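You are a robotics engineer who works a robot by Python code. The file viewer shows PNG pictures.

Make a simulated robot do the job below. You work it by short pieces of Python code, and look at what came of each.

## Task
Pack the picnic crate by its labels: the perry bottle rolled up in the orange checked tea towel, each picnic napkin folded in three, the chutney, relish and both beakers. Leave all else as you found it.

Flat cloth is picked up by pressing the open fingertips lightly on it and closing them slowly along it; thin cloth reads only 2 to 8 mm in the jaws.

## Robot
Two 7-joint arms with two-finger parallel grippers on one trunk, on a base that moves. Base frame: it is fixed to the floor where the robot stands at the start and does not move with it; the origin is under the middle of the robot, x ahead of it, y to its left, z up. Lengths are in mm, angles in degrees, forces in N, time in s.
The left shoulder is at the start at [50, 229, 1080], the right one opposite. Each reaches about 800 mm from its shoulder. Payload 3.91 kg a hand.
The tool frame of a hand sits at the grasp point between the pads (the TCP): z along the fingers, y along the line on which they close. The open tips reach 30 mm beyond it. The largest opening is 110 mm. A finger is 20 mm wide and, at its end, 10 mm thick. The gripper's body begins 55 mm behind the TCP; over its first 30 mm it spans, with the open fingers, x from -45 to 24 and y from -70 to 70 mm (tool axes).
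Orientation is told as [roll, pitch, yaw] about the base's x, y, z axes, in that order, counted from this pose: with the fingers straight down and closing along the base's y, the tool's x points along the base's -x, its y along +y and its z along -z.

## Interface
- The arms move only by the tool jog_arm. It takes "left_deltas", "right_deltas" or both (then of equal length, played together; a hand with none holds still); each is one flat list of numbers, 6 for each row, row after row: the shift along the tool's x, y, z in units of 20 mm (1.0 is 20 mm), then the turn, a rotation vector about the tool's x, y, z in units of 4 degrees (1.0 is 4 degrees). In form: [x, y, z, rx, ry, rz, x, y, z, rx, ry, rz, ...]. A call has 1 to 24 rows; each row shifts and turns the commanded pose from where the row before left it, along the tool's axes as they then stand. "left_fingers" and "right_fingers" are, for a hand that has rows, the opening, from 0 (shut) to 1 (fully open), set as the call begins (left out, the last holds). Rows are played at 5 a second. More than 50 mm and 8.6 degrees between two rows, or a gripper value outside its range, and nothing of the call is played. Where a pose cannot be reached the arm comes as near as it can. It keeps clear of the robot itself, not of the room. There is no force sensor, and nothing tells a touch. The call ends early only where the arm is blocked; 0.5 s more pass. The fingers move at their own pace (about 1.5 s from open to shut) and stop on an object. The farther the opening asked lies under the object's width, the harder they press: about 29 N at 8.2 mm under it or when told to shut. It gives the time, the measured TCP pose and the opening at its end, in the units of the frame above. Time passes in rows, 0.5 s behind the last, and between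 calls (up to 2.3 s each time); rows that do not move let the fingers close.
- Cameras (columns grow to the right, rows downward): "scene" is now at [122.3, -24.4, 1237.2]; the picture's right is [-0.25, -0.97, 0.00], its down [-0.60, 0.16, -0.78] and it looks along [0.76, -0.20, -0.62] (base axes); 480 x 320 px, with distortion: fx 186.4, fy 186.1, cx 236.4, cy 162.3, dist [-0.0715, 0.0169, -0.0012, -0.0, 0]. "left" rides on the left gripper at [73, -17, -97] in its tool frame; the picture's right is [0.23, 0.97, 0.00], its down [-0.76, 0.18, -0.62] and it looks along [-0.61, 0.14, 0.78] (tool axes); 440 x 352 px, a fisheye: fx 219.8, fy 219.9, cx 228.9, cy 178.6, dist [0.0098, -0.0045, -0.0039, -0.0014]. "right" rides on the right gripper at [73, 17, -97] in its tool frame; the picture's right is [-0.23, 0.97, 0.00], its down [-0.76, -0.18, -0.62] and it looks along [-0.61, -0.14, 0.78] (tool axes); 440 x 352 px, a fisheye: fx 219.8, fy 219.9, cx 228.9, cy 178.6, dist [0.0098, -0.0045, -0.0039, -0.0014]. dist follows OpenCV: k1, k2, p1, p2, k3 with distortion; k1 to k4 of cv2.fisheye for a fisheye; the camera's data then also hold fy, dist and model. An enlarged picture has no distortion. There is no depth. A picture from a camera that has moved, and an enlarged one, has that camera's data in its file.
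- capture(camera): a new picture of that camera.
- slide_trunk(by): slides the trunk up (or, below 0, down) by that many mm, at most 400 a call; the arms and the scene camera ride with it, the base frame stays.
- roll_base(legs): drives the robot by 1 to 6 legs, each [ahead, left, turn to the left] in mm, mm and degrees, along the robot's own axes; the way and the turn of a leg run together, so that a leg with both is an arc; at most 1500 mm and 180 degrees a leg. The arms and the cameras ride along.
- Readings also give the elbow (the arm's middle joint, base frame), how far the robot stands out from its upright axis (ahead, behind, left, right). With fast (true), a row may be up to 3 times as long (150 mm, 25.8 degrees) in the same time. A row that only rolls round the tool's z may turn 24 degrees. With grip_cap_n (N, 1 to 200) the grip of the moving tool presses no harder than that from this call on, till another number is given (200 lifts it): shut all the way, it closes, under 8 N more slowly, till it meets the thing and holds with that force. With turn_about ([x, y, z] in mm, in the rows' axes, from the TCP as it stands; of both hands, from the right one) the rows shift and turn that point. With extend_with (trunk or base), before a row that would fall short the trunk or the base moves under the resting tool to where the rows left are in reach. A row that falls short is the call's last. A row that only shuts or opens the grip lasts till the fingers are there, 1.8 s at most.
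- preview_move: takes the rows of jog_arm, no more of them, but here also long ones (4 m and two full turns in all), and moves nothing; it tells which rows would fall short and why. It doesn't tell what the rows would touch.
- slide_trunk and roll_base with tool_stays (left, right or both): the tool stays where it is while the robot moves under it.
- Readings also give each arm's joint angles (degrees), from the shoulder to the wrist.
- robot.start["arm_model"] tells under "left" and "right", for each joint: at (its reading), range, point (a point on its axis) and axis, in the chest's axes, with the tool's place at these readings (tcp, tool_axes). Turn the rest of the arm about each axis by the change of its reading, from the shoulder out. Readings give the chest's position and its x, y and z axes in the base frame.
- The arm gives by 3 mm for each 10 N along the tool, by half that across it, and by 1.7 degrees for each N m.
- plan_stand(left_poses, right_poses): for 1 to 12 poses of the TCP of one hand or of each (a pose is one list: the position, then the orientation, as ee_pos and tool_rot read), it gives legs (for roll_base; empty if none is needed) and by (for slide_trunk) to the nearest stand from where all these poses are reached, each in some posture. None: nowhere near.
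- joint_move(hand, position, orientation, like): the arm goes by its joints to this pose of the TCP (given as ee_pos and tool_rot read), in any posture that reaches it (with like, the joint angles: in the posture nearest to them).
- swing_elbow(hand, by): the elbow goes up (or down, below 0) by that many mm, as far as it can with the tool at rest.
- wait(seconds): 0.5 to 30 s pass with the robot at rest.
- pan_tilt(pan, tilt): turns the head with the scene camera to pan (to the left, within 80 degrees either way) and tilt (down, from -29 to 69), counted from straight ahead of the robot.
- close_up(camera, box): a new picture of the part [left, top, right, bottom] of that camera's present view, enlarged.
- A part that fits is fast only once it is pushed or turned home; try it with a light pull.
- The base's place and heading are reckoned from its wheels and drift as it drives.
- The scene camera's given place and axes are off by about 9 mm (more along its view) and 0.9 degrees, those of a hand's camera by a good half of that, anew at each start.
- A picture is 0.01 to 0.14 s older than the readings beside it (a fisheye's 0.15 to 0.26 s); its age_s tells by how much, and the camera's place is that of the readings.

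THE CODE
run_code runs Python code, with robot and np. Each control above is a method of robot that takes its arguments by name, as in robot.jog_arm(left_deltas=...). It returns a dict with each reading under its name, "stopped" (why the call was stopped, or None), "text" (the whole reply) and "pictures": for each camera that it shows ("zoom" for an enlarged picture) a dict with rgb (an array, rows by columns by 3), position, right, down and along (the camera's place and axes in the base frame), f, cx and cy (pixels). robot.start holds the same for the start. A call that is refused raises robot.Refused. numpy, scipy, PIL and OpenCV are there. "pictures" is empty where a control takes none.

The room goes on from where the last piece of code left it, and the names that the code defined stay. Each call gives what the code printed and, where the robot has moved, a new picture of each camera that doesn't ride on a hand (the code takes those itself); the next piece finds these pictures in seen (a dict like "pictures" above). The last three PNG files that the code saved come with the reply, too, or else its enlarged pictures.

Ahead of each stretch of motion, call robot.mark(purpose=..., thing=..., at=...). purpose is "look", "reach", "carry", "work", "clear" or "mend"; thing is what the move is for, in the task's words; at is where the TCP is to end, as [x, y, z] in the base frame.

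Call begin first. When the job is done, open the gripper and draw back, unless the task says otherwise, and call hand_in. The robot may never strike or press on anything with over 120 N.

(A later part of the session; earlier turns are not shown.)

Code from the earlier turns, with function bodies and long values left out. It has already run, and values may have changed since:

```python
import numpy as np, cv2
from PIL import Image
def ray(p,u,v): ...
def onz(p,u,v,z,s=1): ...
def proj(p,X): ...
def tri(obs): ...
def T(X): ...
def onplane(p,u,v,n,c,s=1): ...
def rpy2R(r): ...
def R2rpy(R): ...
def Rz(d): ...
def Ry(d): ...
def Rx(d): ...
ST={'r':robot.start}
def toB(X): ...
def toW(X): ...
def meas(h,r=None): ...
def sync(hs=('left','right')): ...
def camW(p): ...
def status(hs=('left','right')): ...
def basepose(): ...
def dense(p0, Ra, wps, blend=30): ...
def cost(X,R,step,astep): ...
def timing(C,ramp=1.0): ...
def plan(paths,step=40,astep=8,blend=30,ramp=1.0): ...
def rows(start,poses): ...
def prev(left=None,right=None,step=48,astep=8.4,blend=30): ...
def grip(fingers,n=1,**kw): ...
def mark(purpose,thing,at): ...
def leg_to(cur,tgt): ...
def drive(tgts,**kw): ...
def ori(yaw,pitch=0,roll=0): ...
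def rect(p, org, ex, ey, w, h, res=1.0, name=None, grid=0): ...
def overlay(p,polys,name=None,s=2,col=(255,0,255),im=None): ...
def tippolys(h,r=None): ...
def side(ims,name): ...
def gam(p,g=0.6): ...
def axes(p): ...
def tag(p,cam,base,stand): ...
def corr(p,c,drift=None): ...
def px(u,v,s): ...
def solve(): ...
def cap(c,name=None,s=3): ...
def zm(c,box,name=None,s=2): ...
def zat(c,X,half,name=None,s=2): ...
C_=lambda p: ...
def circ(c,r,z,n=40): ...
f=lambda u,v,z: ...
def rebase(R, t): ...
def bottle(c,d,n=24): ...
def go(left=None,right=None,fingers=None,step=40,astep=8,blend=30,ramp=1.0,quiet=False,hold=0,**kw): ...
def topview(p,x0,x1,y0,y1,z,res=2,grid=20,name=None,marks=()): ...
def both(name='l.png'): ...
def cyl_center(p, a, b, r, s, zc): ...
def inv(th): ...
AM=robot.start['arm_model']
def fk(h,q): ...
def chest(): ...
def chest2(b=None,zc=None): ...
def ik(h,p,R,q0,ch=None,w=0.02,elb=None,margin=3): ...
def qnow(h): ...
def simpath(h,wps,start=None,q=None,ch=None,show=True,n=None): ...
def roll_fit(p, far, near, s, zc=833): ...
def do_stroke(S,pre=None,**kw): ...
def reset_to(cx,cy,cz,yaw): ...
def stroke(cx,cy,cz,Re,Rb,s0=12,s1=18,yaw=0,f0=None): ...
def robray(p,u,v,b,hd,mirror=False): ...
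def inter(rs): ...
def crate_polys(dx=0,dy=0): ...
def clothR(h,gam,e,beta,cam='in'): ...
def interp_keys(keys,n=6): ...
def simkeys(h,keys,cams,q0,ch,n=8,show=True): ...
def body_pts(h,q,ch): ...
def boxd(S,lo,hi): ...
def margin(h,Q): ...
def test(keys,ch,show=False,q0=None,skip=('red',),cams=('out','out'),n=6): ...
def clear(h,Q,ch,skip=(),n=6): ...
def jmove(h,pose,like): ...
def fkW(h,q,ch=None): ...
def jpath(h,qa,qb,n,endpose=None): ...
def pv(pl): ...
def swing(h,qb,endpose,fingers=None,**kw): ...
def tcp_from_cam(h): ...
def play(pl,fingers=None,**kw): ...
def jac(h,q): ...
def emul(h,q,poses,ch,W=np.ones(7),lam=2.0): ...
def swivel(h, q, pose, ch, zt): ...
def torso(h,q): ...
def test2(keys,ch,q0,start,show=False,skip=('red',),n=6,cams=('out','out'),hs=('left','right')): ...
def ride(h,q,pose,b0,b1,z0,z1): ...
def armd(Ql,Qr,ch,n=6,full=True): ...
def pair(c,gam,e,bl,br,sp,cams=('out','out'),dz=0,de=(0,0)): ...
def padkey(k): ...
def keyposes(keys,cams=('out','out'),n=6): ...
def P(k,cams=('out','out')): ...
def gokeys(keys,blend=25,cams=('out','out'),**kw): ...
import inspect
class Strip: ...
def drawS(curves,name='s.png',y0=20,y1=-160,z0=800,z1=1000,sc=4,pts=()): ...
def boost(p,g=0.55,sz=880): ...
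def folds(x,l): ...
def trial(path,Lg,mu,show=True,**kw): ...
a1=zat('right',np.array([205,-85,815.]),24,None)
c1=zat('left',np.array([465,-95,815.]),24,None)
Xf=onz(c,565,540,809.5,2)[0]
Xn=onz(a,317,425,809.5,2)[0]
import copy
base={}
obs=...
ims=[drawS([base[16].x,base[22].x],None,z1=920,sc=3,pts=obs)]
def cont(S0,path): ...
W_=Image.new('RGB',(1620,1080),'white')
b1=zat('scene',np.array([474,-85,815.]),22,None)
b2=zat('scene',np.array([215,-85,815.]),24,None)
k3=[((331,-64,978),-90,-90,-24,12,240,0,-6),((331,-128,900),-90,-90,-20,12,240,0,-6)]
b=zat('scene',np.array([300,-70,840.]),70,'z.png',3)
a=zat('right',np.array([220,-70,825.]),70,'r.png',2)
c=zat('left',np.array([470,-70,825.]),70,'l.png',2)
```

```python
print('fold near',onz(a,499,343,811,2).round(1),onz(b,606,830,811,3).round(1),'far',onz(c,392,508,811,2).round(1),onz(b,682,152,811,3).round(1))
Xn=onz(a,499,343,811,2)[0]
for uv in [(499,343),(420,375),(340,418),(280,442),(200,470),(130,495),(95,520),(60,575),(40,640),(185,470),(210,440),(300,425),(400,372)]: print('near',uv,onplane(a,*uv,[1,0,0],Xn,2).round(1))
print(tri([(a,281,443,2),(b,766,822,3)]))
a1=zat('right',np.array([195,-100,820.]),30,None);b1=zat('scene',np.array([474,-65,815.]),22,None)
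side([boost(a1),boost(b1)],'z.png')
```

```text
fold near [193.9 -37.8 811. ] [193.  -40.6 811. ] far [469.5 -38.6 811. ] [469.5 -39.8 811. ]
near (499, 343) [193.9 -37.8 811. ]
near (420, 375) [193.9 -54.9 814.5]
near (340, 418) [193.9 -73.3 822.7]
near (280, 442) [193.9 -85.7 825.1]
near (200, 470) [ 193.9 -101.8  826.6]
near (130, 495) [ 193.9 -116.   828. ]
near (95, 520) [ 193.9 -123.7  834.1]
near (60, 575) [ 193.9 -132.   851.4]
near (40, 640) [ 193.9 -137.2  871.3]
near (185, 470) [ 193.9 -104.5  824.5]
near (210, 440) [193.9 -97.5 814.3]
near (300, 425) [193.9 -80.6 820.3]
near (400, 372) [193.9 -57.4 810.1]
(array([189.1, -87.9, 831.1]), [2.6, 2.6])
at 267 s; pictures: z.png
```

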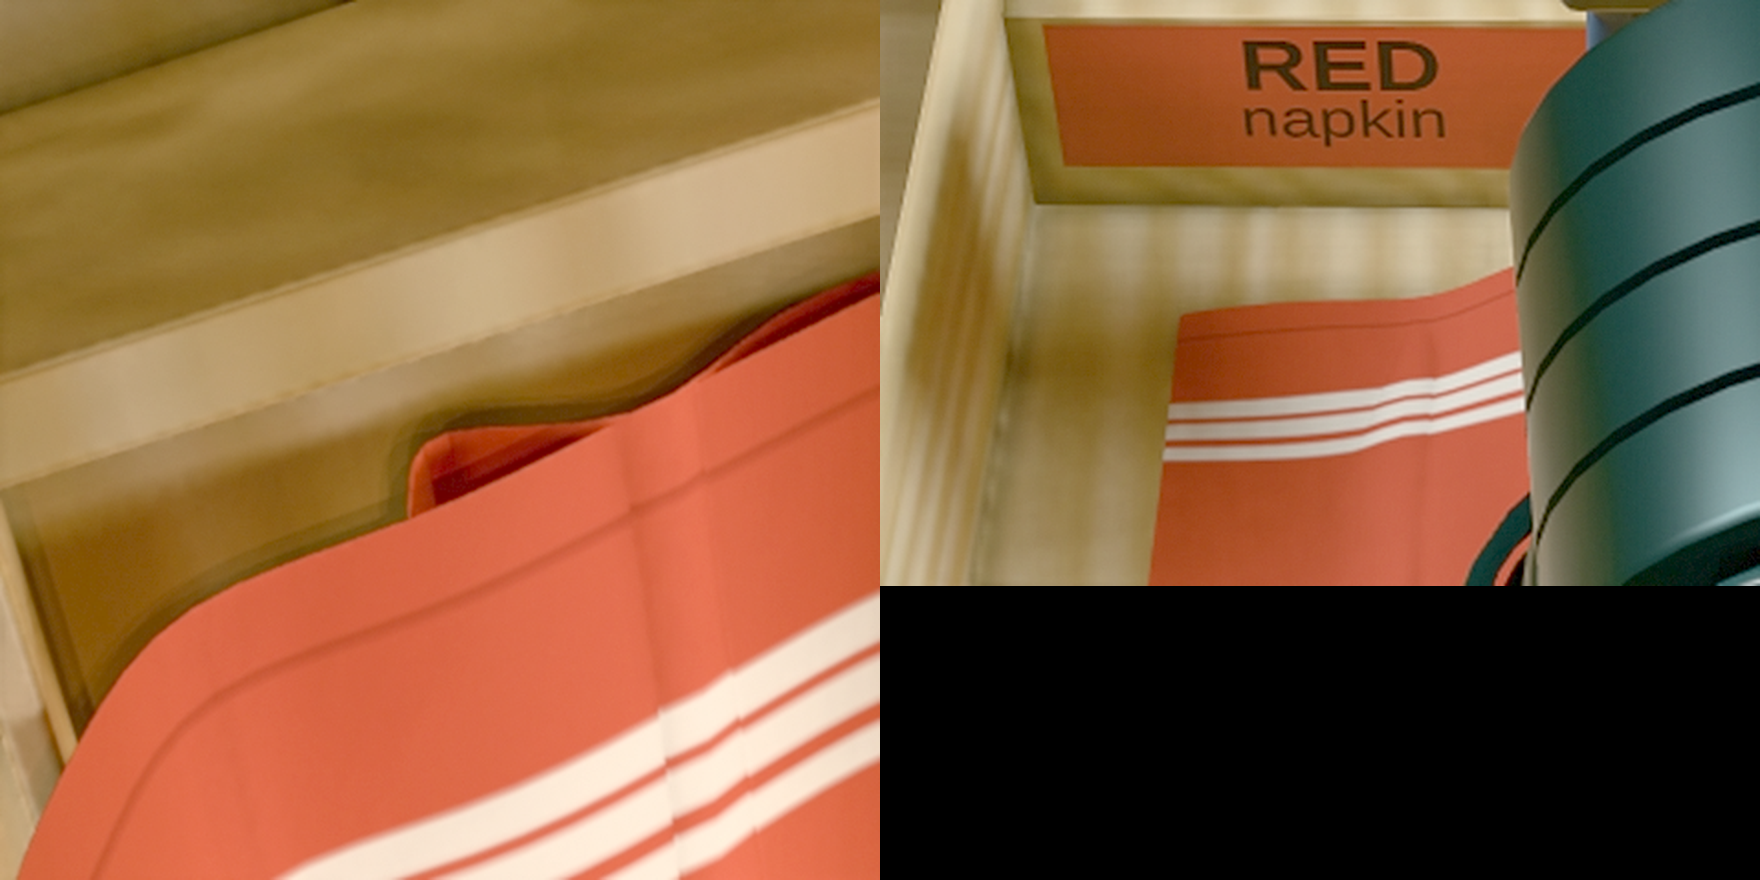

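```python
k4=[((331,-101,886),-90,-88,-20,12,240,0,-5),((331,-75,860),-90,-84,-19,11,240,0,-3),((331,-61,829),-90,-80,-18,10,240,0,0)]
k5=[((331,-50,838),-90,-86,-18,10,240,0,0),((331,-46,870),-90,-90,-18,10,240,0,0),((331,-46,930),-90,-90,-20,12,240,0,-4)]
QQ=test2(k4+k5,chest2(),{h:qnow(h) for h in ('left','right')},{h:meas(h) for h in ('left','right')},show=True)
for h in ('left','right'):
    p_,R_=P(k4[-1])[h]
    cs_=np.array([p_+R_@[x,y,z] for x in (-45,24) for y in (-70,70) for z in (-55,-85)]); print(h,cs_[cs_[:,2].argsort()[:4]].round(),'cam',(p_+R_@[73,0,-97]).round())
```

```text
left err 0 jump 1 torso 65 margin [ 94.  32.  66.  59. 103.  36.  39.] {'wallL': (22, 2.0, 17), 'floor': (16, 2.0, 10)}
     0 [  72.    9.  -81.   62.   57.  -73. -125.] [ 176.  129. 1116.]
     1 [  69.   14.  -80.   63.   58.  -68. -128.] [ 166.  156. 1100.]
     2 [  65.   16.  -78.   61.   61.  -62. -133.] [ 157.  167. 1084.]
     3 [  67.   16.  -81.   62.   58.  -67. -131.] [ 162.  163. 1094.]
     4 [  71.   15.  -81.   64.   58.  -73. -129.] [ 169.  163. 1112.]
     5 [  76.   18.  -79.   71.   59.  -79. -127.] [ 173.  176. 1137.]
right err 0 jump 2 torso 37 margin [91. 19. 45. 36. 98. 26. 74.] {'wallL': (24, 3.0, 11), 'divB': (15, 2.0, 11), 'roll': (18, 2.0, 12), 'floor': (16, 2.0, 10)}
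     0 [ 76.  13. -96. 108.  61. -84.  98.] [ 178. -411. 1131.]
     1 [ 74.   4. -99.  97.  62. -87.  96.] [ 179. -361. 1121.]
     2 [  72.   -4. -102.   86.   63.  -89.   94.] [ 173. -317. 1109.]
     3 [  72.   -2. -100.   89.   62.  -85.   95.] [ 174. -330. 1109.]
     4 [ 74.   1. -97.  94.  64. -85.  96.] [ 179. -345. 1121.]
     5 [ 79.   4. -91. 102.  66. -88.  98.] [ 186. -361. 1147.]
  arms (41, 2.0, (2, 5))
left [[ 382.   20.  883.]
 [ 448.   23.  904.]
 [ 382. -118.  907.]
 [ 373.   25.  911.]] cam [481. -36. 970.]
right [[ 173.   22.  895.]
 [ 241.   24.  907.]
 [ 173. -116.  919.]
 [ 167.   27.  924.]] cam [117. -41. 940.]
at 267 s; pictures: none, as the robot has not moved
```

```python
mark('work','red napkin',(331,-61,829))
r=gokeys(k4,step=10,astep=4,blend=14,hold=2)
b=zat('scene',np.array([300,-70,840.]),70,'z.png',3)
a=zat('right',np.array([200,-75,820.]),85,'r.png',2)
c=zat('left',np.array([470,-75,820.]),85,'l.png',2)
```

```text
t=270.4 left pos [443.3 -56.9 857. ] rpy [  10.6   17.7 -176.4] err [ 1.6 -0.9 -0.1] [-0.1  0.   0.3] w 1.5 q [  64.7   16.2  -77.7   61.    60.4  -62.7 -132.4] elb [ 159.9  165.5 1083.6]
t=270.4 right pos [208.4 -52.  856.8] rpy [-10.   -9.8   1.8] err [ 2.6  3.8 -1.3] [0.1 0.1 0.1] w 1.9 q [  72.1   -4.9 -102.5   84.6   63.4  -88.4   93.4] elb [ 174.3 -314.6 1108.2]
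at 270 s; pictures: scene, z.png, r.png, l.png
```

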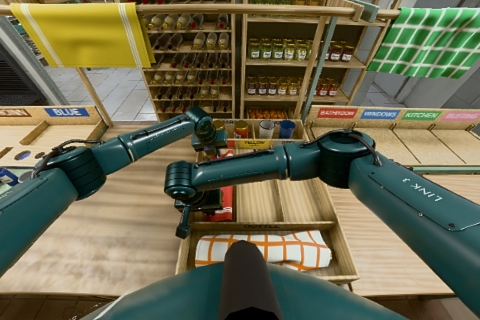

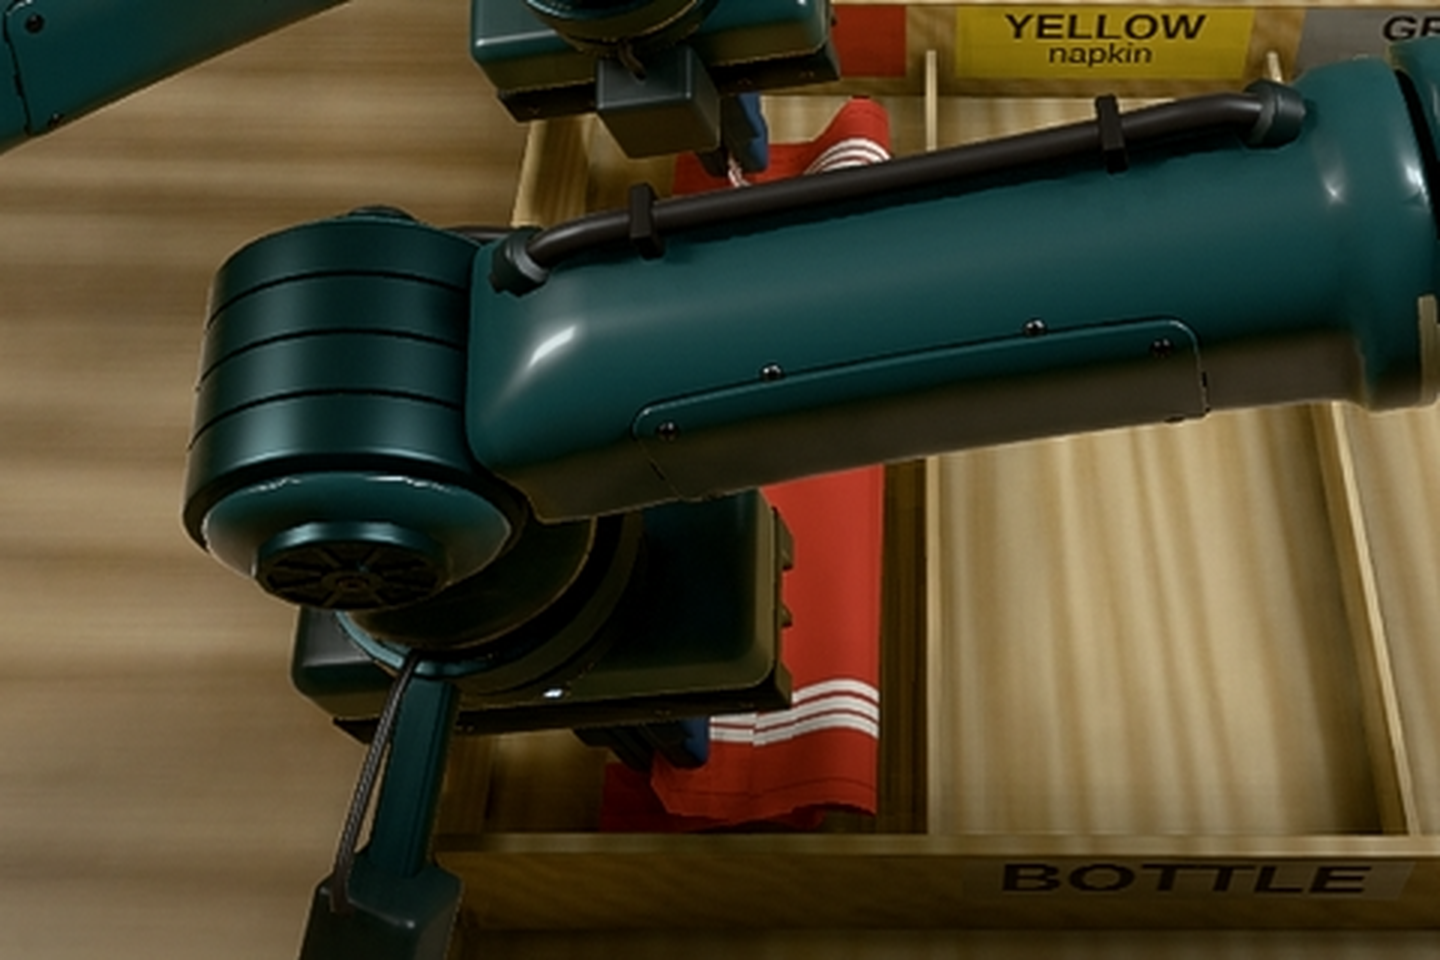

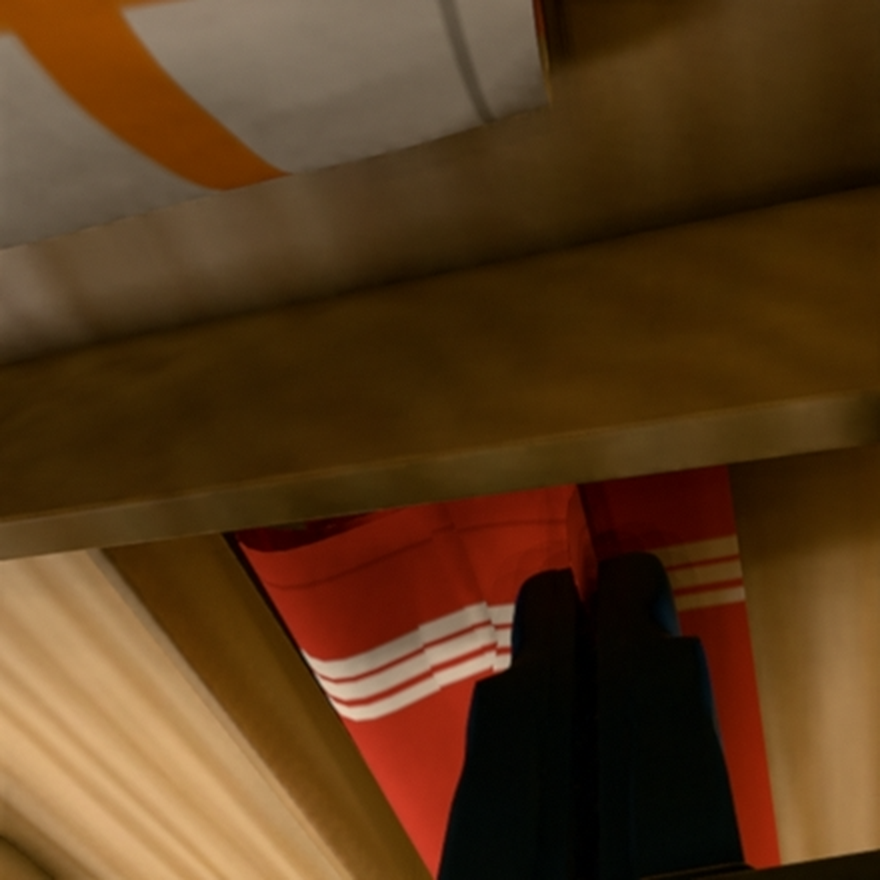

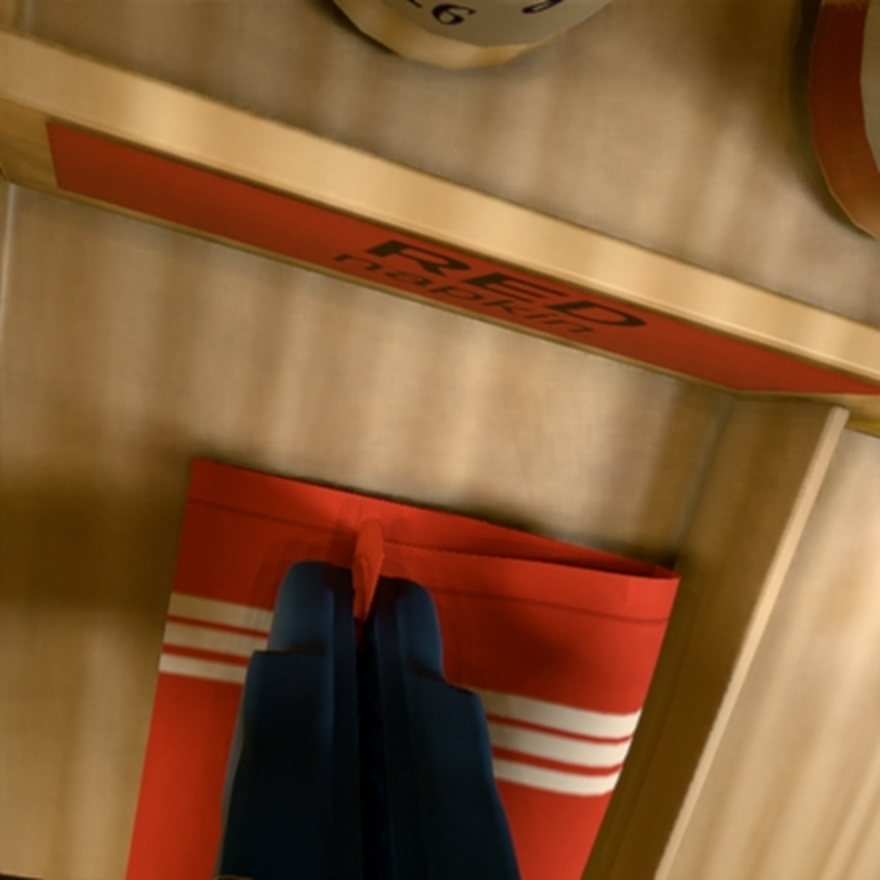

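```python
mark('clear','red napkin',(331,-46,930))
r=grip({'left':20,'right':20},n=1)
k5=[((331,-44,833),-90,-88,-18,10,240,0,0),((331,-40,870),-90,-90,-18,10,240,0,0),((331,-44,935),-90,-90,-20,12,240,0,-4)]
r=gokeys(k5,step=14,astep=4,blend=8,hold=2)
b=zat('scene',np.array([300,-70,840.]),70,'z.png',3)
a=zat('right',np.array([220,-75,820.]),70,'r.png',2)
c=zat('left',np.array([460,-75,820.]),70,'l.png',2)
```

```text
t=271.1 left pos [443.7 -56.9 856.7] rpy [  10.6   17.7 -176.4] err [ 1.9 -0.9 -0.4] [-0.1  0.   0.3] w 19.5 q [  64.7   16.1  -77.7   60.7   60.5  -62.6 -132.6] elb [ 157.1  166.  1085.4]
t=271.1 right pos [208.4 -52.  856.9] rpy [-9.9 -9.8  1.8] err [ 2.6  3.8 -1.2] [0.2 0.1 0.1] w 19.8 q [  72.1   -4.9 -102.5   84.7   63.4  -88.3   93.5] elb [ 174.3 -314.6 1108.2]
t=273.9 left pos [442.5 -45.9 961. ] rpy [   0.1   19.5 -179.8] err [ 1.7 -1.9 -2.2] [-0.1  0.5  0.2] w 19.5 q [  76.    17.9  -79.4   70.2   60.1  -79.  -127.4] elb [ 174.6  174.7 1141.6]
t=273.9 right pos [206.6 -43.9 962.6] rpy [  4.5 -12.   -1.2] err [ 1.8  2.1 -1.7] [ 0.4 -0.  -0.3] w 19.8 q [ 79.    3.5 -90.9 101.1  66.5 -88.   98.4] elb [ 188.8 -360.9 1150.7]
at 274 s; pictures: scene, z.png, r.png, l.png
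```

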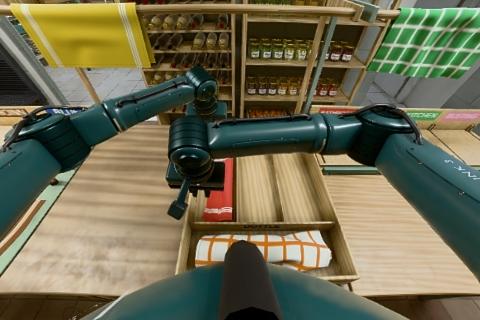

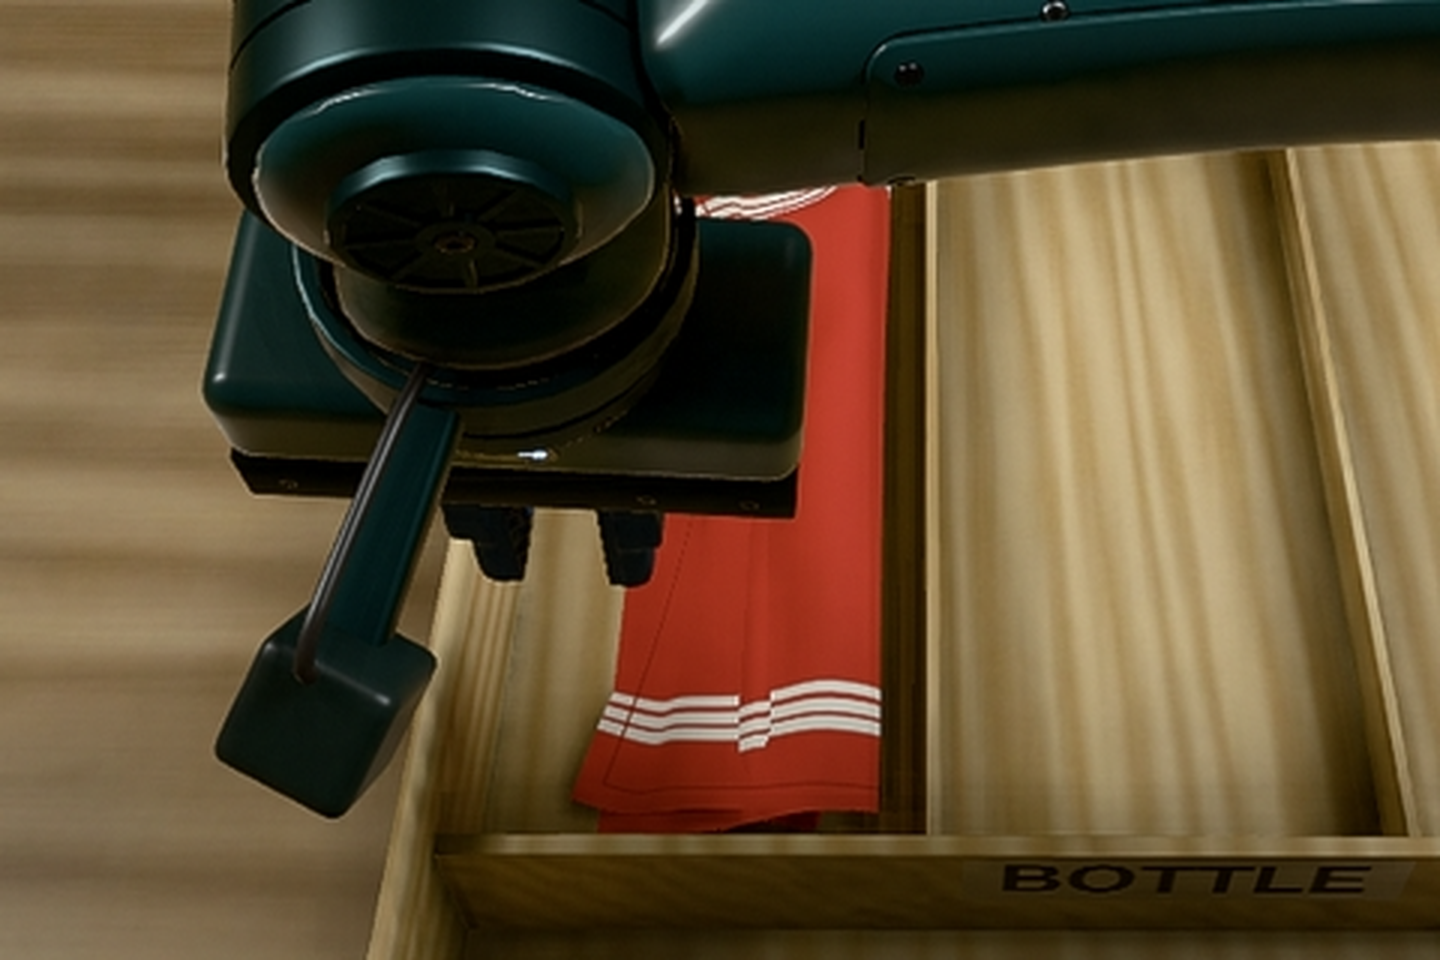

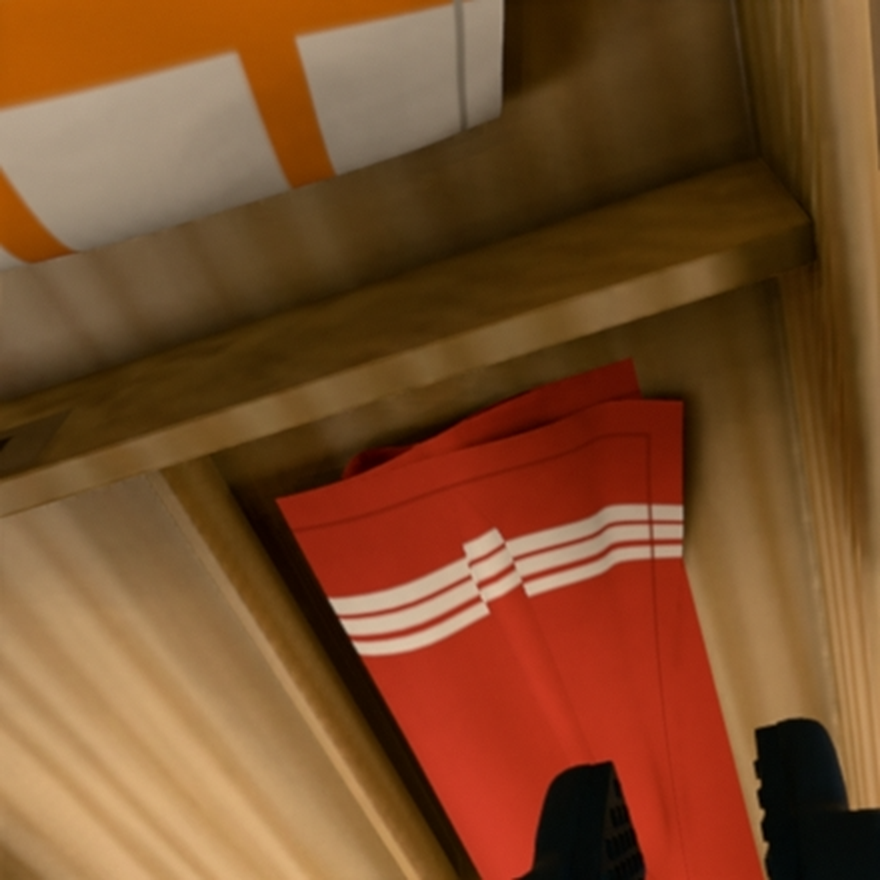

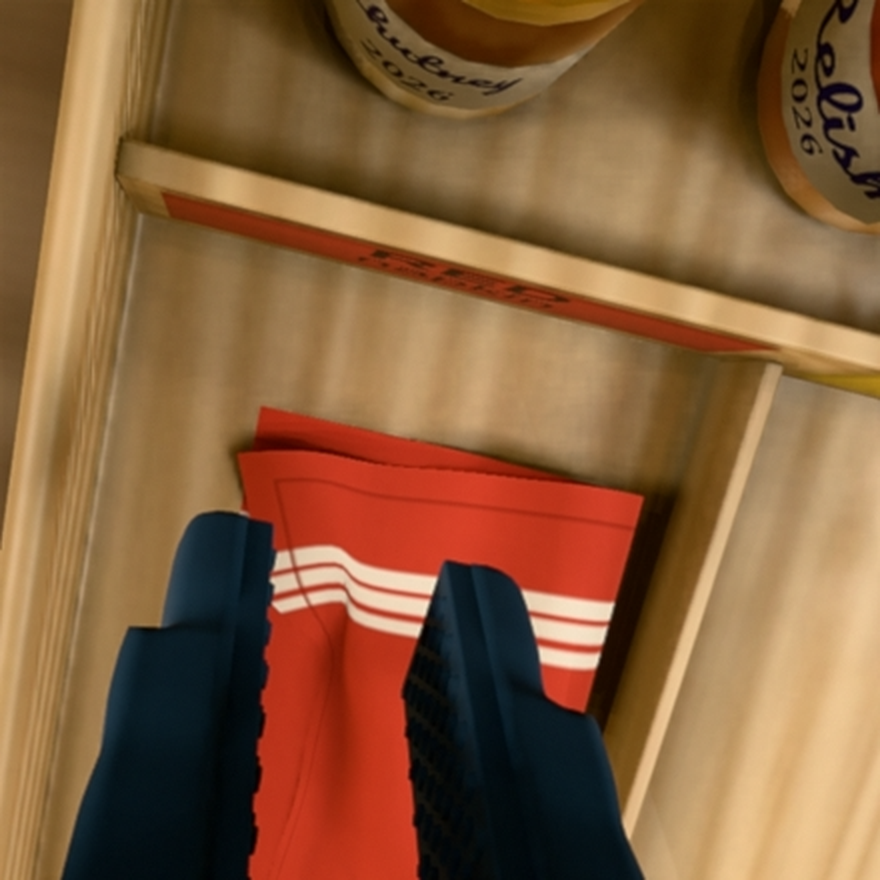

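```python
print('fold2 near',tri([(a,275,497,2),(b,878,811,3)]),'top corner near',tri([(a,683,401,2),(b,573,800,3)]),'fold1 near',onz(a,632,358,810,2).round(1))
print('stripe at fold2',tri([(a,344,627,2),(b,881,711,3)]))
for z in (812,820,830): print(z,'far fold2',onz(c,643,495,z,2).round(1),'far top corner',onz(c,238,453,z,2).round(1),'far fold1',onz(c,262,407,z,2).round(1),'near fold2',onz(a,275,497,z,2).round(1),onz(b,878,811,z,3).round(1))
b2=zat('scene',np.array([225,-80,820.]),24,None);a1=zat('right',np.array([205,-85,820.]),36,None)
side([boost(b2),boost(a1)],'z.png')
```

```text
fold2 near (array([ 196.8, -120.3,  816.3]), [0.1, 0.1]) top corner near (array([212.7, -25.5, 789. ]), [0.0, 0.0]) fold1 near [193.5 -35.  810. ]
stripe at fold2 (array([ 228.9, -120.8,  817.2]), [0.6, 0.6])
812 far fold2 [ 469.9 -127.   812. ] far top corner [459.7 -35.5 812. ] far fold1 [470.2 -38.7 812. ] near fold2 [ 198.4 -121.9  812. ] [ 198.7 -120.2  812. ]
820 far fold2 [ 470.1 -124.1  820. ] far top corner [460.2 -35.3 820. ] far fold1 [470.5 -38.5 820. ] near fold2 [ 195.6 -119.   820. ] [ 195.  -120.4  820. ]
830 far fold2 [ 470.5 -120.5  830. ] far top corner [460.9 -35.1 830. ] far fold1 [470.8 -38.1 830. ] near fold2 [ 192.2 -115.3  830. ] [ 190.5 -120.5  830. ]
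at 274 s; pictures: z.png
```

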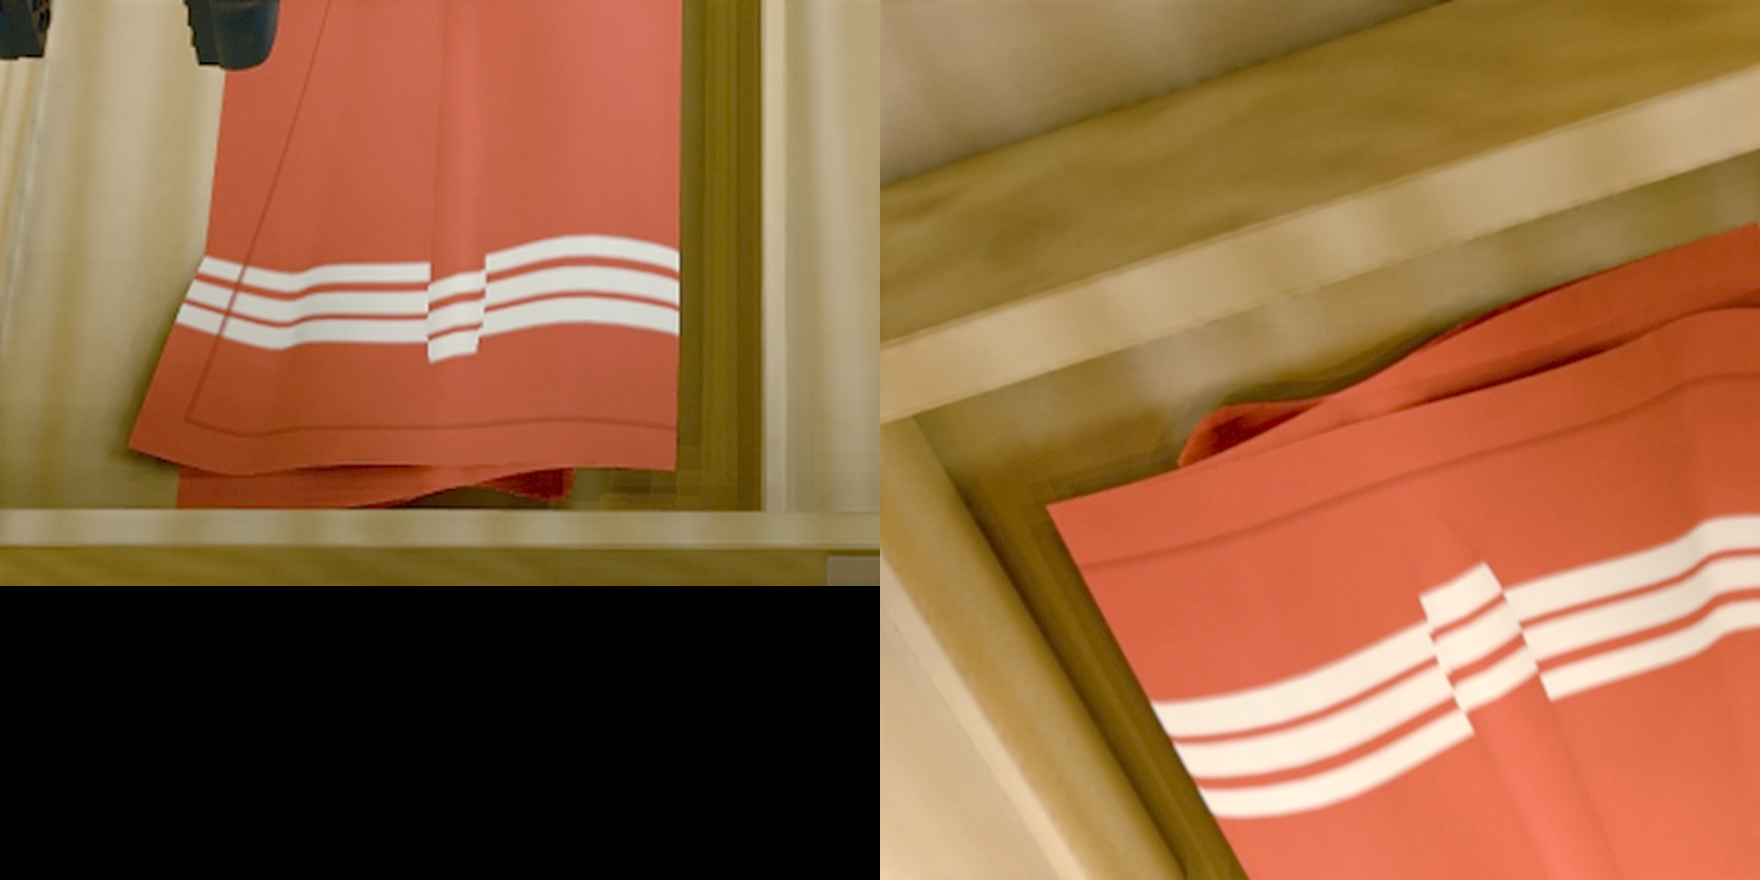

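```python
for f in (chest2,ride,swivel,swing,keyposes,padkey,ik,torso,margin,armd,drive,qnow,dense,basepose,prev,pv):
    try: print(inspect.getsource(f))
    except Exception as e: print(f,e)
print(AM['left']['range'],AM['right']['range']); print(chest2(),basepose())
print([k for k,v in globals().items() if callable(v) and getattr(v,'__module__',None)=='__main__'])
```

```text
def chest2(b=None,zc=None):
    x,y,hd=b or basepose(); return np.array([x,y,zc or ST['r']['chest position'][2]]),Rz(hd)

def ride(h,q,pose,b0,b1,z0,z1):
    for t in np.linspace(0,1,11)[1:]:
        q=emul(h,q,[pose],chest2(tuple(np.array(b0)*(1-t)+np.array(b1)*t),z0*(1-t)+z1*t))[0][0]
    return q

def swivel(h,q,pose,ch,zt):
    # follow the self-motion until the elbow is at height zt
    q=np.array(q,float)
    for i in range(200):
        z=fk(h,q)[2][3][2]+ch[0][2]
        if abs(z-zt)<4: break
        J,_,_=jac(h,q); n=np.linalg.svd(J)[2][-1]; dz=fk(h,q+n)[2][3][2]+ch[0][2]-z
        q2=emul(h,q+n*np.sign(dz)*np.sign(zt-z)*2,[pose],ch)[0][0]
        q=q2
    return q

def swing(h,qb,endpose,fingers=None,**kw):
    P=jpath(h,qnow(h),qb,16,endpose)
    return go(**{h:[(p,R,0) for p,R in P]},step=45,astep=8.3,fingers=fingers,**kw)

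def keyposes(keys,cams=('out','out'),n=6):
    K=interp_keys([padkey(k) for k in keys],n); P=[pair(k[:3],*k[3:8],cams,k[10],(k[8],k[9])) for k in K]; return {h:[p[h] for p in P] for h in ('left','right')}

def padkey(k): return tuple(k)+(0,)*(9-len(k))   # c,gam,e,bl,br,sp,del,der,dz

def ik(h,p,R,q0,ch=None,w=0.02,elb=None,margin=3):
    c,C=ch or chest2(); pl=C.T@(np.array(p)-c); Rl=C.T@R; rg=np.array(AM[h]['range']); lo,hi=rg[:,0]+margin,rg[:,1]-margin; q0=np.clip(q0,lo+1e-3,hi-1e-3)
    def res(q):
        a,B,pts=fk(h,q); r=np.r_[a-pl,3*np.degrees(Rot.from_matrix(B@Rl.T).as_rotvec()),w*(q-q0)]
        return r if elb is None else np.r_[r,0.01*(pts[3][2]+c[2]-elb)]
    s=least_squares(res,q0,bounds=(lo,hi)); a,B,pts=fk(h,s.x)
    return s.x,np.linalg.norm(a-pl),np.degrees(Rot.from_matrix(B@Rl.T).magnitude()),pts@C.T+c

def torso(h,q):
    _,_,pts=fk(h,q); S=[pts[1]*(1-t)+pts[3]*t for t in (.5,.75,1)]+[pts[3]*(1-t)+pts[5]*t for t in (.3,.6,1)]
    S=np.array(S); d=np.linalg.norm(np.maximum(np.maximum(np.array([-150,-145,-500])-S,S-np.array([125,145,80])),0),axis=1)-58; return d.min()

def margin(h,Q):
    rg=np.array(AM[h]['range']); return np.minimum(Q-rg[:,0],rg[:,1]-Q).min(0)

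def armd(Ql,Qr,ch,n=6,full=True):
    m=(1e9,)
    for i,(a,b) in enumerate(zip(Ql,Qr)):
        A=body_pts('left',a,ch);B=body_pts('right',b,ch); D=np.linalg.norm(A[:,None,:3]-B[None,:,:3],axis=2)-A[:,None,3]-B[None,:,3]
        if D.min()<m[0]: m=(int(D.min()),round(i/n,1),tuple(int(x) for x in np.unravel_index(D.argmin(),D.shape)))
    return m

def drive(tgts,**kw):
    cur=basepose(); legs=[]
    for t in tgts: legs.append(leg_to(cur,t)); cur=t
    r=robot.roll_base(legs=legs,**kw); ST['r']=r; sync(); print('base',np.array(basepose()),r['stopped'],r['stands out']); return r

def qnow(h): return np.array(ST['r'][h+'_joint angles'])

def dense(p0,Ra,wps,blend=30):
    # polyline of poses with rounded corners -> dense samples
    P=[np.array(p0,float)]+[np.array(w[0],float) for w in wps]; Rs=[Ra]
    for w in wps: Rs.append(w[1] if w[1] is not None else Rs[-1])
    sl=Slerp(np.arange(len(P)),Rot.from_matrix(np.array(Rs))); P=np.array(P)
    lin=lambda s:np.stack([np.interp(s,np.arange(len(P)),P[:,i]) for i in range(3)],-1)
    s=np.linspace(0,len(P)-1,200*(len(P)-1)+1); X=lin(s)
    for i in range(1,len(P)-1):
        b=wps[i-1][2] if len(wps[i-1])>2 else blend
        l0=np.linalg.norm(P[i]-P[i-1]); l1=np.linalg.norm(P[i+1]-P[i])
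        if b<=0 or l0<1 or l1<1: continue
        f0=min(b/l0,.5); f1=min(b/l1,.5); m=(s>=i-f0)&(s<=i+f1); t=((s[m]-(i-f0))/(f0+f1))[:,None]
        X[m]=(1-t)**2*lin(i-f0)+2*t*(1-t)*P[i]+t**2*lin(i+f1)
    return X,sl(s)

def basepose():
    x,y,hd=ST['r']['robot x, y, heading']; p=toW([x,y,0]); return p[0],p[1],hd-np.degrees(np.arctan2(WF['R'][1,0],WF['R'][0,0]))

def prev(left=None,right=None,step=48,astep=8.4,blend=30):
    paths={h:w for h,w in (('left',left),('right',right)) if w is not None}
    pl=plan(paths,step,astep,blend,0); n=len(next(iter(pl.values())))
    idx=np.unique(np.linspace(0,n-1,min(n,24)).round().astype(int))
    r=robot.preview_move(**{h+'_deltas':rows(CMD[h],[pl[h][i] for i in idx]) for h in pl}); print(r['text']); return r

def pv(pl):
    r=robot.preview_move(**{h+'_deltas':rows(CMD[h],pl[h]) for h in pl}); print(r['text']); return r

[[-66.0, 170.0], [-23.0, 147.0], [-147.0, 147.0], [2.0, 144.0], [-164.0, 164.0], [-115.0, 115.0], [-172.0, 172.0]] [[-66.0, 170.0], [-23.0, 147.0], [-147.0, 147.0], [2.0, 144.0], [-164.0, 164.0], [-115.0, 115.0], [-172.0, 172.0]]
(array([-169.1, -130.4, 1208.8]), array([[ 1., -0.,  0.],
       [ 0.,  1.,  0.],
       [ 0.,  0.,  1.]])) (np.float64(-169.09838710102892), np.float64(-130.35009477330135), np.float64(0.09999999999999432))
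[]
at 274 s; pictures: none, as the robot has not moved
```

```python
print(ST['r']['text'])
qL0=np.array([37.7,-0.2,-33.,63.2,40.8,59.,-127.4]);qR0=np.array([65.3,30.1,-91.8,70.6,-92.2,-79.7,50.7])
def shift(keys,dx=0,dy=0,dz=0): return [((k[0][0]+dx,k[0][1]+dy,k[0][2]+dz),)+tuple(k[1:]) for k in keys]
def zkeys(yc,dirn,bl=(-36,-30,-24,-20,-18),br=(16,14,12,12,10),x=331):
    s=dirn  # +1: first layer is laid toward +Y
    return [((x,yc-s*48,1076),-90,-90,bl[0],br[0],240,2,-12),((x,yc-s*18,1052),-90,-90,bl[1],br[1],240,2,-10),((x,yc+s*50,978),-90,-90,bl[2],br[2],240,0,-6),((x,yc-s*52,900),-90,-90,bl[3],br[3],240,0,-6),((x,yc+s*18,829),-90,-90+s*10,bl[4],br[4],240,0,0)]
qs={'left':np.array([89.3,28.9,-71.6,94.1,60.1,-88.2,-118.]),'right':np.array([95.6,5.2,-72.,108.2,81.5,-94.1,104.])}
def tryplace(yc,b,zc,dirn,**kw):
    ch=chest2(b,zc); ks=zkeys(yc,dirn,**kw); st=P(ks[0]); q0={h:ik(h,*st[h],qs[h],ch)[0] for h in qs}
    print('---',yc,b,zc,dirn); return test2(ks,ch,q0,st,skip=('red','yel','grey'))
for b,zc in (((-169,-130,0),1210),((-150,-130,0),1210),((-169,-130,0),1150),((-230,-260,0),1210),((-230,-300,0),1150),((-230,-230,-20),1180)):
    tryplace(-205,b,zc,1)
```

```text
time: 273.9
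left_ee_pos: [794.2, 261.2, 961.0]
left_tool_rot: [0.1, 19.5, -15.3]
left_gripper_width: 19.5
left_joint angles: [76.0, 17.9, -79.4, 70.2, 60.1, -79.0, -127.4]
left_elbow: [993.4, -23.0, 1141.6]
right_ee_pos: [1021.0, 196.2, 962.6]
right_tool_rot: [4.5, -12.0, 163.3]
right_gripper_width: 19.8
right_joint angles: [79.0, 3.5, -90.9, 101.1, 66.5, -88.0, 98.4]
right_elbow: [1122.8, 496.9, 1150.7]
left joints allow a turn about the tool's z of: [50.0, -280.0]
right joints allow a turn about the tool's z of: [90.0, -270.0]
trunk travel left (down, up): [-429.0, 74.0]
robot x, y, heading: [1406.1, 179.1, 164.6]
stands out: [667.0, 295.0, 374.0, 295.0]
chest position: [1405.3, 179.2, 1208.8]
chest axes: [[-0.9632, 0.2686, 0.0], [-0.2686, -0.9632, 0.0], [0.0, 0.0, 1.0]]
head pan, tilt: [0.1, 48.1]
--- -205 (-169, -130, 0) 1210 1
left err 14 jump 11 torso 6 margin [80.  2. 57. 22. 98. 32. 41.] {'rail': (22, 0.0, 13), 'floor': (16, 4.0, 10)}
right err 0 jump 5 torso 84 margin [84. 43. 49. 12. 78. 23. 79.] {'divB': (15, 4.0, 11), 'roll': (18, 4.0, 12), 'floor': (16, 4.0, 10)}
  arms (51, 4.0, (2, 5))
--- -205 (-150, -130, 0) 1210 1
left err 4 jump 9 torso 7 margin [ 81.   2.  59.  27. 102.  30.  48.] {'rail': (22, 0.0, 13), 'floor': (16, 4.0, 10)}
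right err 0 jump 5 torso 84 margin [84. 43. 48.  8. 78. 22. 75.] {'divB': (15, 4.0, 11), 'roll': (18, 4.0, 12), 'floor': (16, 4.0, 10)}
  arms (59, 0.0, (4, 24))
--- -205 (-169, -130, 0) 1150 1
left err 15 jump 9 torso 9 margin [74.  2. 59. 25. 96. 28. 43.] {'rail': (22, 0.0, 13), 'floor': (16, 4.0, 10)}
right err 0 jump 5 torso 87 margin [79. 44. 54. 15. 70. 16. 79.] {'divB': (15, 4.0, 11), 'roll': (18, 4.0, 12), 'floor': (16, 4.0, 10)}
  arms (47, 0.0, (3, 23))
--- -205 (-230, -260, 0) 1210 1
left err 0 jump 13 torso 23 margin [82. 10. 68. 16. 97. 37. 19.] {'rail': (22, 0.0, 13), 'floor': (16, 4.0, 10)}
right err 0 jump 6 torso 32 margin [81. 17. 47. 36. 85. 24. 84.] {'divB': (15, 4.0, 11), 'roll': (18, 4.0, 12), 'floor': (16, 4.0, 10)}
  arms (-9, 4.0, (2, 5))
--- -205 (-230, -300, 0) 1150 1
left err 0 jump 5 torso 51 margin [77. 24. 70. 38. 96. 32. 23.] {'rail': (22, 0.0, 13), 'floor': (16, 4.0, 10)}
right err 0 jump 7 torso 23 margin [74. 10. 50. 45. 81. 19. 85.] {'divB': (15, 4.0, 11), 'roll': (18, 4.0, 12), 'floor': (16, 4.0, 10)}
  arms (-4, 4.0, (2, 5))
--- -205 (-230, -230, -20) 1180 1
left err 0 jump 4 torso 100 margin [ 81.  49.  69.  60. 100.  26.  45.] {'rail': (22, 0.0, 13), 'floor': (16, 4.0, 10)}
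right err 28 jump 8 torso 2 margin [ 77.   2.  47.  53.  82.  26. 100.] {'divB': (16, 4.0, 11), 'roll': (19, 3.8, 11), 'floor': (11, 4.0, 10)}
  arms (56, 0.0, (3, 23))
at 274 s; pictures: none, as the robot has not moved
```

```python
def evalplace(yc,b,zc,dirn,**kw):
    ch=chest2(b,zc); ks=zkeys(yc,dirn,**kw); st=P(ks[0]); KP=keyposes(ks,n=2); QQ={}; out=[]
    for h in ('left','right'):
        q0=ik(h,*st[h],qs[h],ch)[0]; Q,E=emul(h,q0,KP[h],ch); QQ[h]=Q; m=margin(h,Q)
        out+= [int(E.max()),int(min(torso(h,q) for q in Q)),int(m[1]),int(m[3]),int(m.min())]
    out.append(armd(QQ['left'],QQ['right'],ch,2)[0]); return out
res=[]
for yc,dirn in ((-205,1),):
  for X in (-230,):
    for rel in (-10,15,40,65):
      for hd in (0,-5,-10):
        for zc in (1120,1170,1210):
            o=evalplace(yc,(X,yc-rel,hd),zc,dirn,bl=(-36,-32,-27,-24,-22))
            sc=min(o[1],o[6],o[2]*2,o[7]*2,o[3]*1.2,o[10]*1.2)-10*(o[0]+o[5]); res.append((sc,rel,hd,zc,o))
for r_ in sorted(res,reverse=True)[:14]: print(r_)
```

```text
(36, -10, -10, 1120, [0, 57, 26, 45, 26, 0, 39, 18, 41, 17, 37])
(34.8, 15, -5, 1120, [0, 48, 21, 40, 21, 0, 42, 19, 39, 16, 29])
(34, -10, -10, 1170, [0, 54, 25, 43, 25, 0, 35, 17, 40, 17, 38])
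(31, -10, -10, 1210, [0, 50, 24, 39, 24, 0, 31, 16, 38, 16, 34])
(30, -10, -5, 1120, [0, 36, 15, 32, 15, 0, 51, 24, 36, 16, 28])
(28, 40, -5, 1120, [0, 58, 26, 46, 26, 0, 33, 14, 42, 14, 27])
(28, -10, -5, 1170, [0, 32, 14, 28, 14, 0, 48, 23, 35, 21, 25])
(27.599999999999998, 15, -5, 1170, [0, 44, 20, 37, 20, 0, 39, 18, 38, 18, 23])
(26, 15, -10, 1120, [0, 67, 31, 51, 26, 0, 30, 13, 44, 13, 37])
(25.2, 40, -5, 1170, [0, 55, 26, 44, 26, 0, 29, 14, 40, 14, 21])
(24, 15, -10, 1170, [0, 65, 31, 49, 30, 0, 26, 12, 42, 12, 36])
(22, 15, -10, 1210, [0, 61, 29, 46, 29, 0, 22, 11, 40, 11, 32])
(21.599999999999998, -10, -5, 1210, [0, 25, 11, 22, 11, 0, 44, 22, 33, 22, 18])
(20.4, 15, -5, 1210, [0, 39, 18, 33, 18, 0, 34, 17, 35, 17, 17])
at 274 s; pictures: none, as the robot has not moved
```

```python
def relkeys(keys,b):
    return [(tuple(Rz(b[2])@np.array([k[0][0],k[0][1],0.])+[b[0],b[1],k[0][2]]),k[1]+b[2])+tuple(k[2:]) for k in keys]
def unrel(keys,b):
    return [(tuple((Rz(-b[2])@np.array([k[0][0]-b[0],k[0][1]-b[1],0.])+[0,0,k[0][2]]).round()),k[1]-b[2])+tuple(k[2:]) for k in keys]
res=[]
for yc,dirn in ((-205,-1),):
  for X in (-230,):
    for rel in (-10,15,40,65,90):
      for hd in (0,-5,-10,-15):
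        for zc in (1120,1170):
            o=evalplace(yc,(X,yc-rel,hd),zc,dirn,bl=(-36,-32,-27,-24,-22))
            sc=min(o[1],o[6],o[2]*2,o[7]*2,o[3]*1.2,o[10]*1.2)-10*(o[0]+o[5]); res.append((sc,rel,hd,zc,o))
for r_ in sorted(res,reverse=True)[:10]: print(r_)
# grasp stands
for b in ((-169,170,0),(-230,265,0),(-230,240,0),(-230,215,0),(-230,300,-10),(-230,340,-10),(-200,240,0)):
  for zc in (1120,1170):
    for e,bl in ((58,-3),(52,-10)):
        ch=chest2(b,zc); g=P(((463,233,1170),0,e,bl,10,241)); o=[]
        for h,q0 in (('left',qL0),('right',qR0)):
            q,ep,er,pts=ik(h,*g[h],q0,ch); o.append((round(ep),q.round().astype(int).tolist(),int(torso(h,q))))
        print(b,zc,e,bl,o)
```

```text
(39.6, -10, -10, 1120, [0, 49, 23, 37, 23, 0, 50, 23, 43, 18, 33])
(36, 15, -10, 1170, [0, 53, 26, 38, 26, 0, 41, 18, 44, 18, 36])
(36, 15, -10, 1120, [0, 60, 29, 44, 26, 0, 42, 18, 45, 18, 30])
(34.8, -10, -10, 1170, [0, 41, 20, 29, 20, 0, 49, 23, 42, 23, 37])
(34, -10, -15, 1170, [0, 64, 31, 43, 27, 0, 37, 17, 46, 17, 44])
(34, -10, -15, 1120, [0, 70, 33, 48, 23, 0, 38, 17, 48, 17, 38])
(32.4, 40, -5, 1170, [0, 42, 20, 31, 20, 0, 44, 20, 42, 20, 27])
(28.799999999999997, 15, -5, 1120, [0, 38, 17, 30, 17, 0, 54, 24, 41, 17, 24])
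(28, 40, -10, 1170, [0, 64, 31, 44, 30, 0, 32, 14, 47, 14, 32])
(28, 40, -10, 1120, [0, 70, 34, 49, 26, 0, 33, 14, 48, 14, 27])
(-169, 170, 0) 1120 58 -3 [(0, [38, 11, -24, 81, 48, 42, -128], 53), (0, [73, 22, -88, 76, -84, -71, 36], 90)]
(-169, 170, 0) 1120 52 -10 [(0, [34, 2, -17, 86, 52, 35, -141], 29), (0, [73, 25, -87, 83, -77, -68, 31], 95)]
(-169, 170, 0) 1170 58 -3 [(0, [35, 12, -27, 76, 45, 50, -124], 54), (0, [68, 20, -90, 71, -88, -75, 40], 84)]
(-169, 170, 0) 1170 52 -10 [(0, [32, 5, -21, 82, 50, 43, -135], 35), (0, [69, 23, -89, 78, -82, -72, 35], 90)]
(-230, 265, 0) 1120 58 -3 [(0, [53, -3, -30, 53, 43, 53, -126], 30), (0, [75, 26, -89, 61, -89, -69, 56], 98)]
(-230, 265, 0) 1120 52 -10 [(0, [49, -8, -24, 58, 48, 48, -137], 15), (0, [76, 30, -88, 69, -83, -64, 51], 105)]
(-230, 265, 0) 1170 58 -3 [(0, [51, -4, -33, 45, 41, 61, -121], 27), (0, [71, 23, -91, 55, -91, -74, 60], 91)]
(-230, 265, 0) 1170 52 -10 [(0, [48, -8, -27, 52, 46, 55, -131], 15), (0, [71, 27, -90, 64, -87, -68, 54], 99)]
(-230, 240, 0) 1120 58 -3 [(0, [51, 0, -30, 56, 44, 52, -124], 36), (0, [75, 23, -89, 60, -88, -69, 54], 92)]
(-230, 240, 0) 1120 52 -10 [(0, [48, -6, -23, 61, 49, 46, -136], 21), (0, [75, 27, -88, 68, -83, -64, 48], 99)]
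(-230, 240, 0) 1170 58 -3 [(0, [50, 0, -32, 48, 42, 59, -120], 33), (0, [71, 20, -91, 53, -91, -74, 58], 85)]
(-230, 240, 0) 1170 52 -10 [(0, [46, -5, -26, 55, 47, 53, -131], 21), (0, [71, 24, -90, 63, -86, -68, 52], 93)]
(-230, 215, 0) 1120 58 -3 [(0, [51, 3, -29, 58, 44, 50, -123], 42), (0, [75, 19, -89, 58, -88, -69, 52], 86)]
(-230, 215, 0) 1120 52 -10 [(0, [47, -3, -23, 64, 49, 44, -135], 27), (0, [75, 23, -87, 67, -82, -64, 46], 93)]
(-230, 215, 0) 1170 58 -3 [(0, [49, 3, -32, 51, 42, 58, -119], 40), (0, [71, 16, -90, 52, -91, -74, 56], 78)]
(-230, 215, 0) 1170 52 -10 [(0, [45, -2, -26, 58, 47, 52, -130], 27), (0, [71, 21, -89, 62, -86, -68, 50], 87)]
(-230, 300, -10) 1120 58 -3 [(0, [46, 3, -24, 65, 45, 49, -134], 40), (0, [77, 10, -92, 42, -93, -69, 70], 68)]
(-230, 300, -10) 1120 52 -10 [(0, [44, -4, -18, 69, 49, 46, -145], 23), (0, [78, 16, -91, 53, -88, -62, 64], 79)]
(-230, 300, -10) 1170 58 -3 [(0, [44, 4, -27, 59, 43, 57, -130], 39), (0, [73, 5, -94, 32, -95, -74, 75], 56)]
(-230, 300, -10) 1170 52 -10 [(0, [41, -2, -21, 64, 47, 53, -139], 24), (0, [73, 12, -93, 47, -91, -67, 67], 71)]
(-230, 340, -10) 1120 58 -3 [(0, [48, -1, -26, 59, 44, 52, -135], 31), (0, [78, 14, -93, 41, -94, -69, 75], 75)]
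(-230, 340, -10) 1120 52 -10 [(0, [47, -8, -20, 62, 48, 50, -145], 15), (0, [78, 19, -91, 53, -90, -62, 68], 86)]
(-230, 340, -10) 1170 58 -3 [(0, [47, -1, -28, 53, 42, 60, -131], 29), (0, [73, 9, -95, 31, -96, -75, 79], 63)]
(-230, 340, -10) 1170 52 -10 [(0, [45, -7, -23, 57, 46, 57, -140], 15), (0, [74, 16, -93, 46, -92, -67, 72], 79)]
(-200, 240, 0) 1120 58 -3 [(0, [45, 1, -29, 67, 45, 47, -129], 34), (0, [74, 28, -88, 71, -87, -70, 48], 101)]
(-200, 240, 0) 1120 52 -10 [(0, [42, -6, -22, 72, 49, 43, -141], 15), (0, [74, 31, -88, 78, -81, -65, 42], 107)]
(-200, 240, 0) 1170 58 -3 [(0, [43, 2, -31, 61, 42, 55, -125], 33), (0, [70, 25, -90, 65, -90, -75, 51], 95)]
(-200, 240, 0) 1170 52 -10 [(0, [40, -4, -26, 67, 47, 50, -135], 17), (0, [70, 29, -89, 73, -85, -70, 46], 102)]
at 274 s; pictures: none, as the robot has not moved
```

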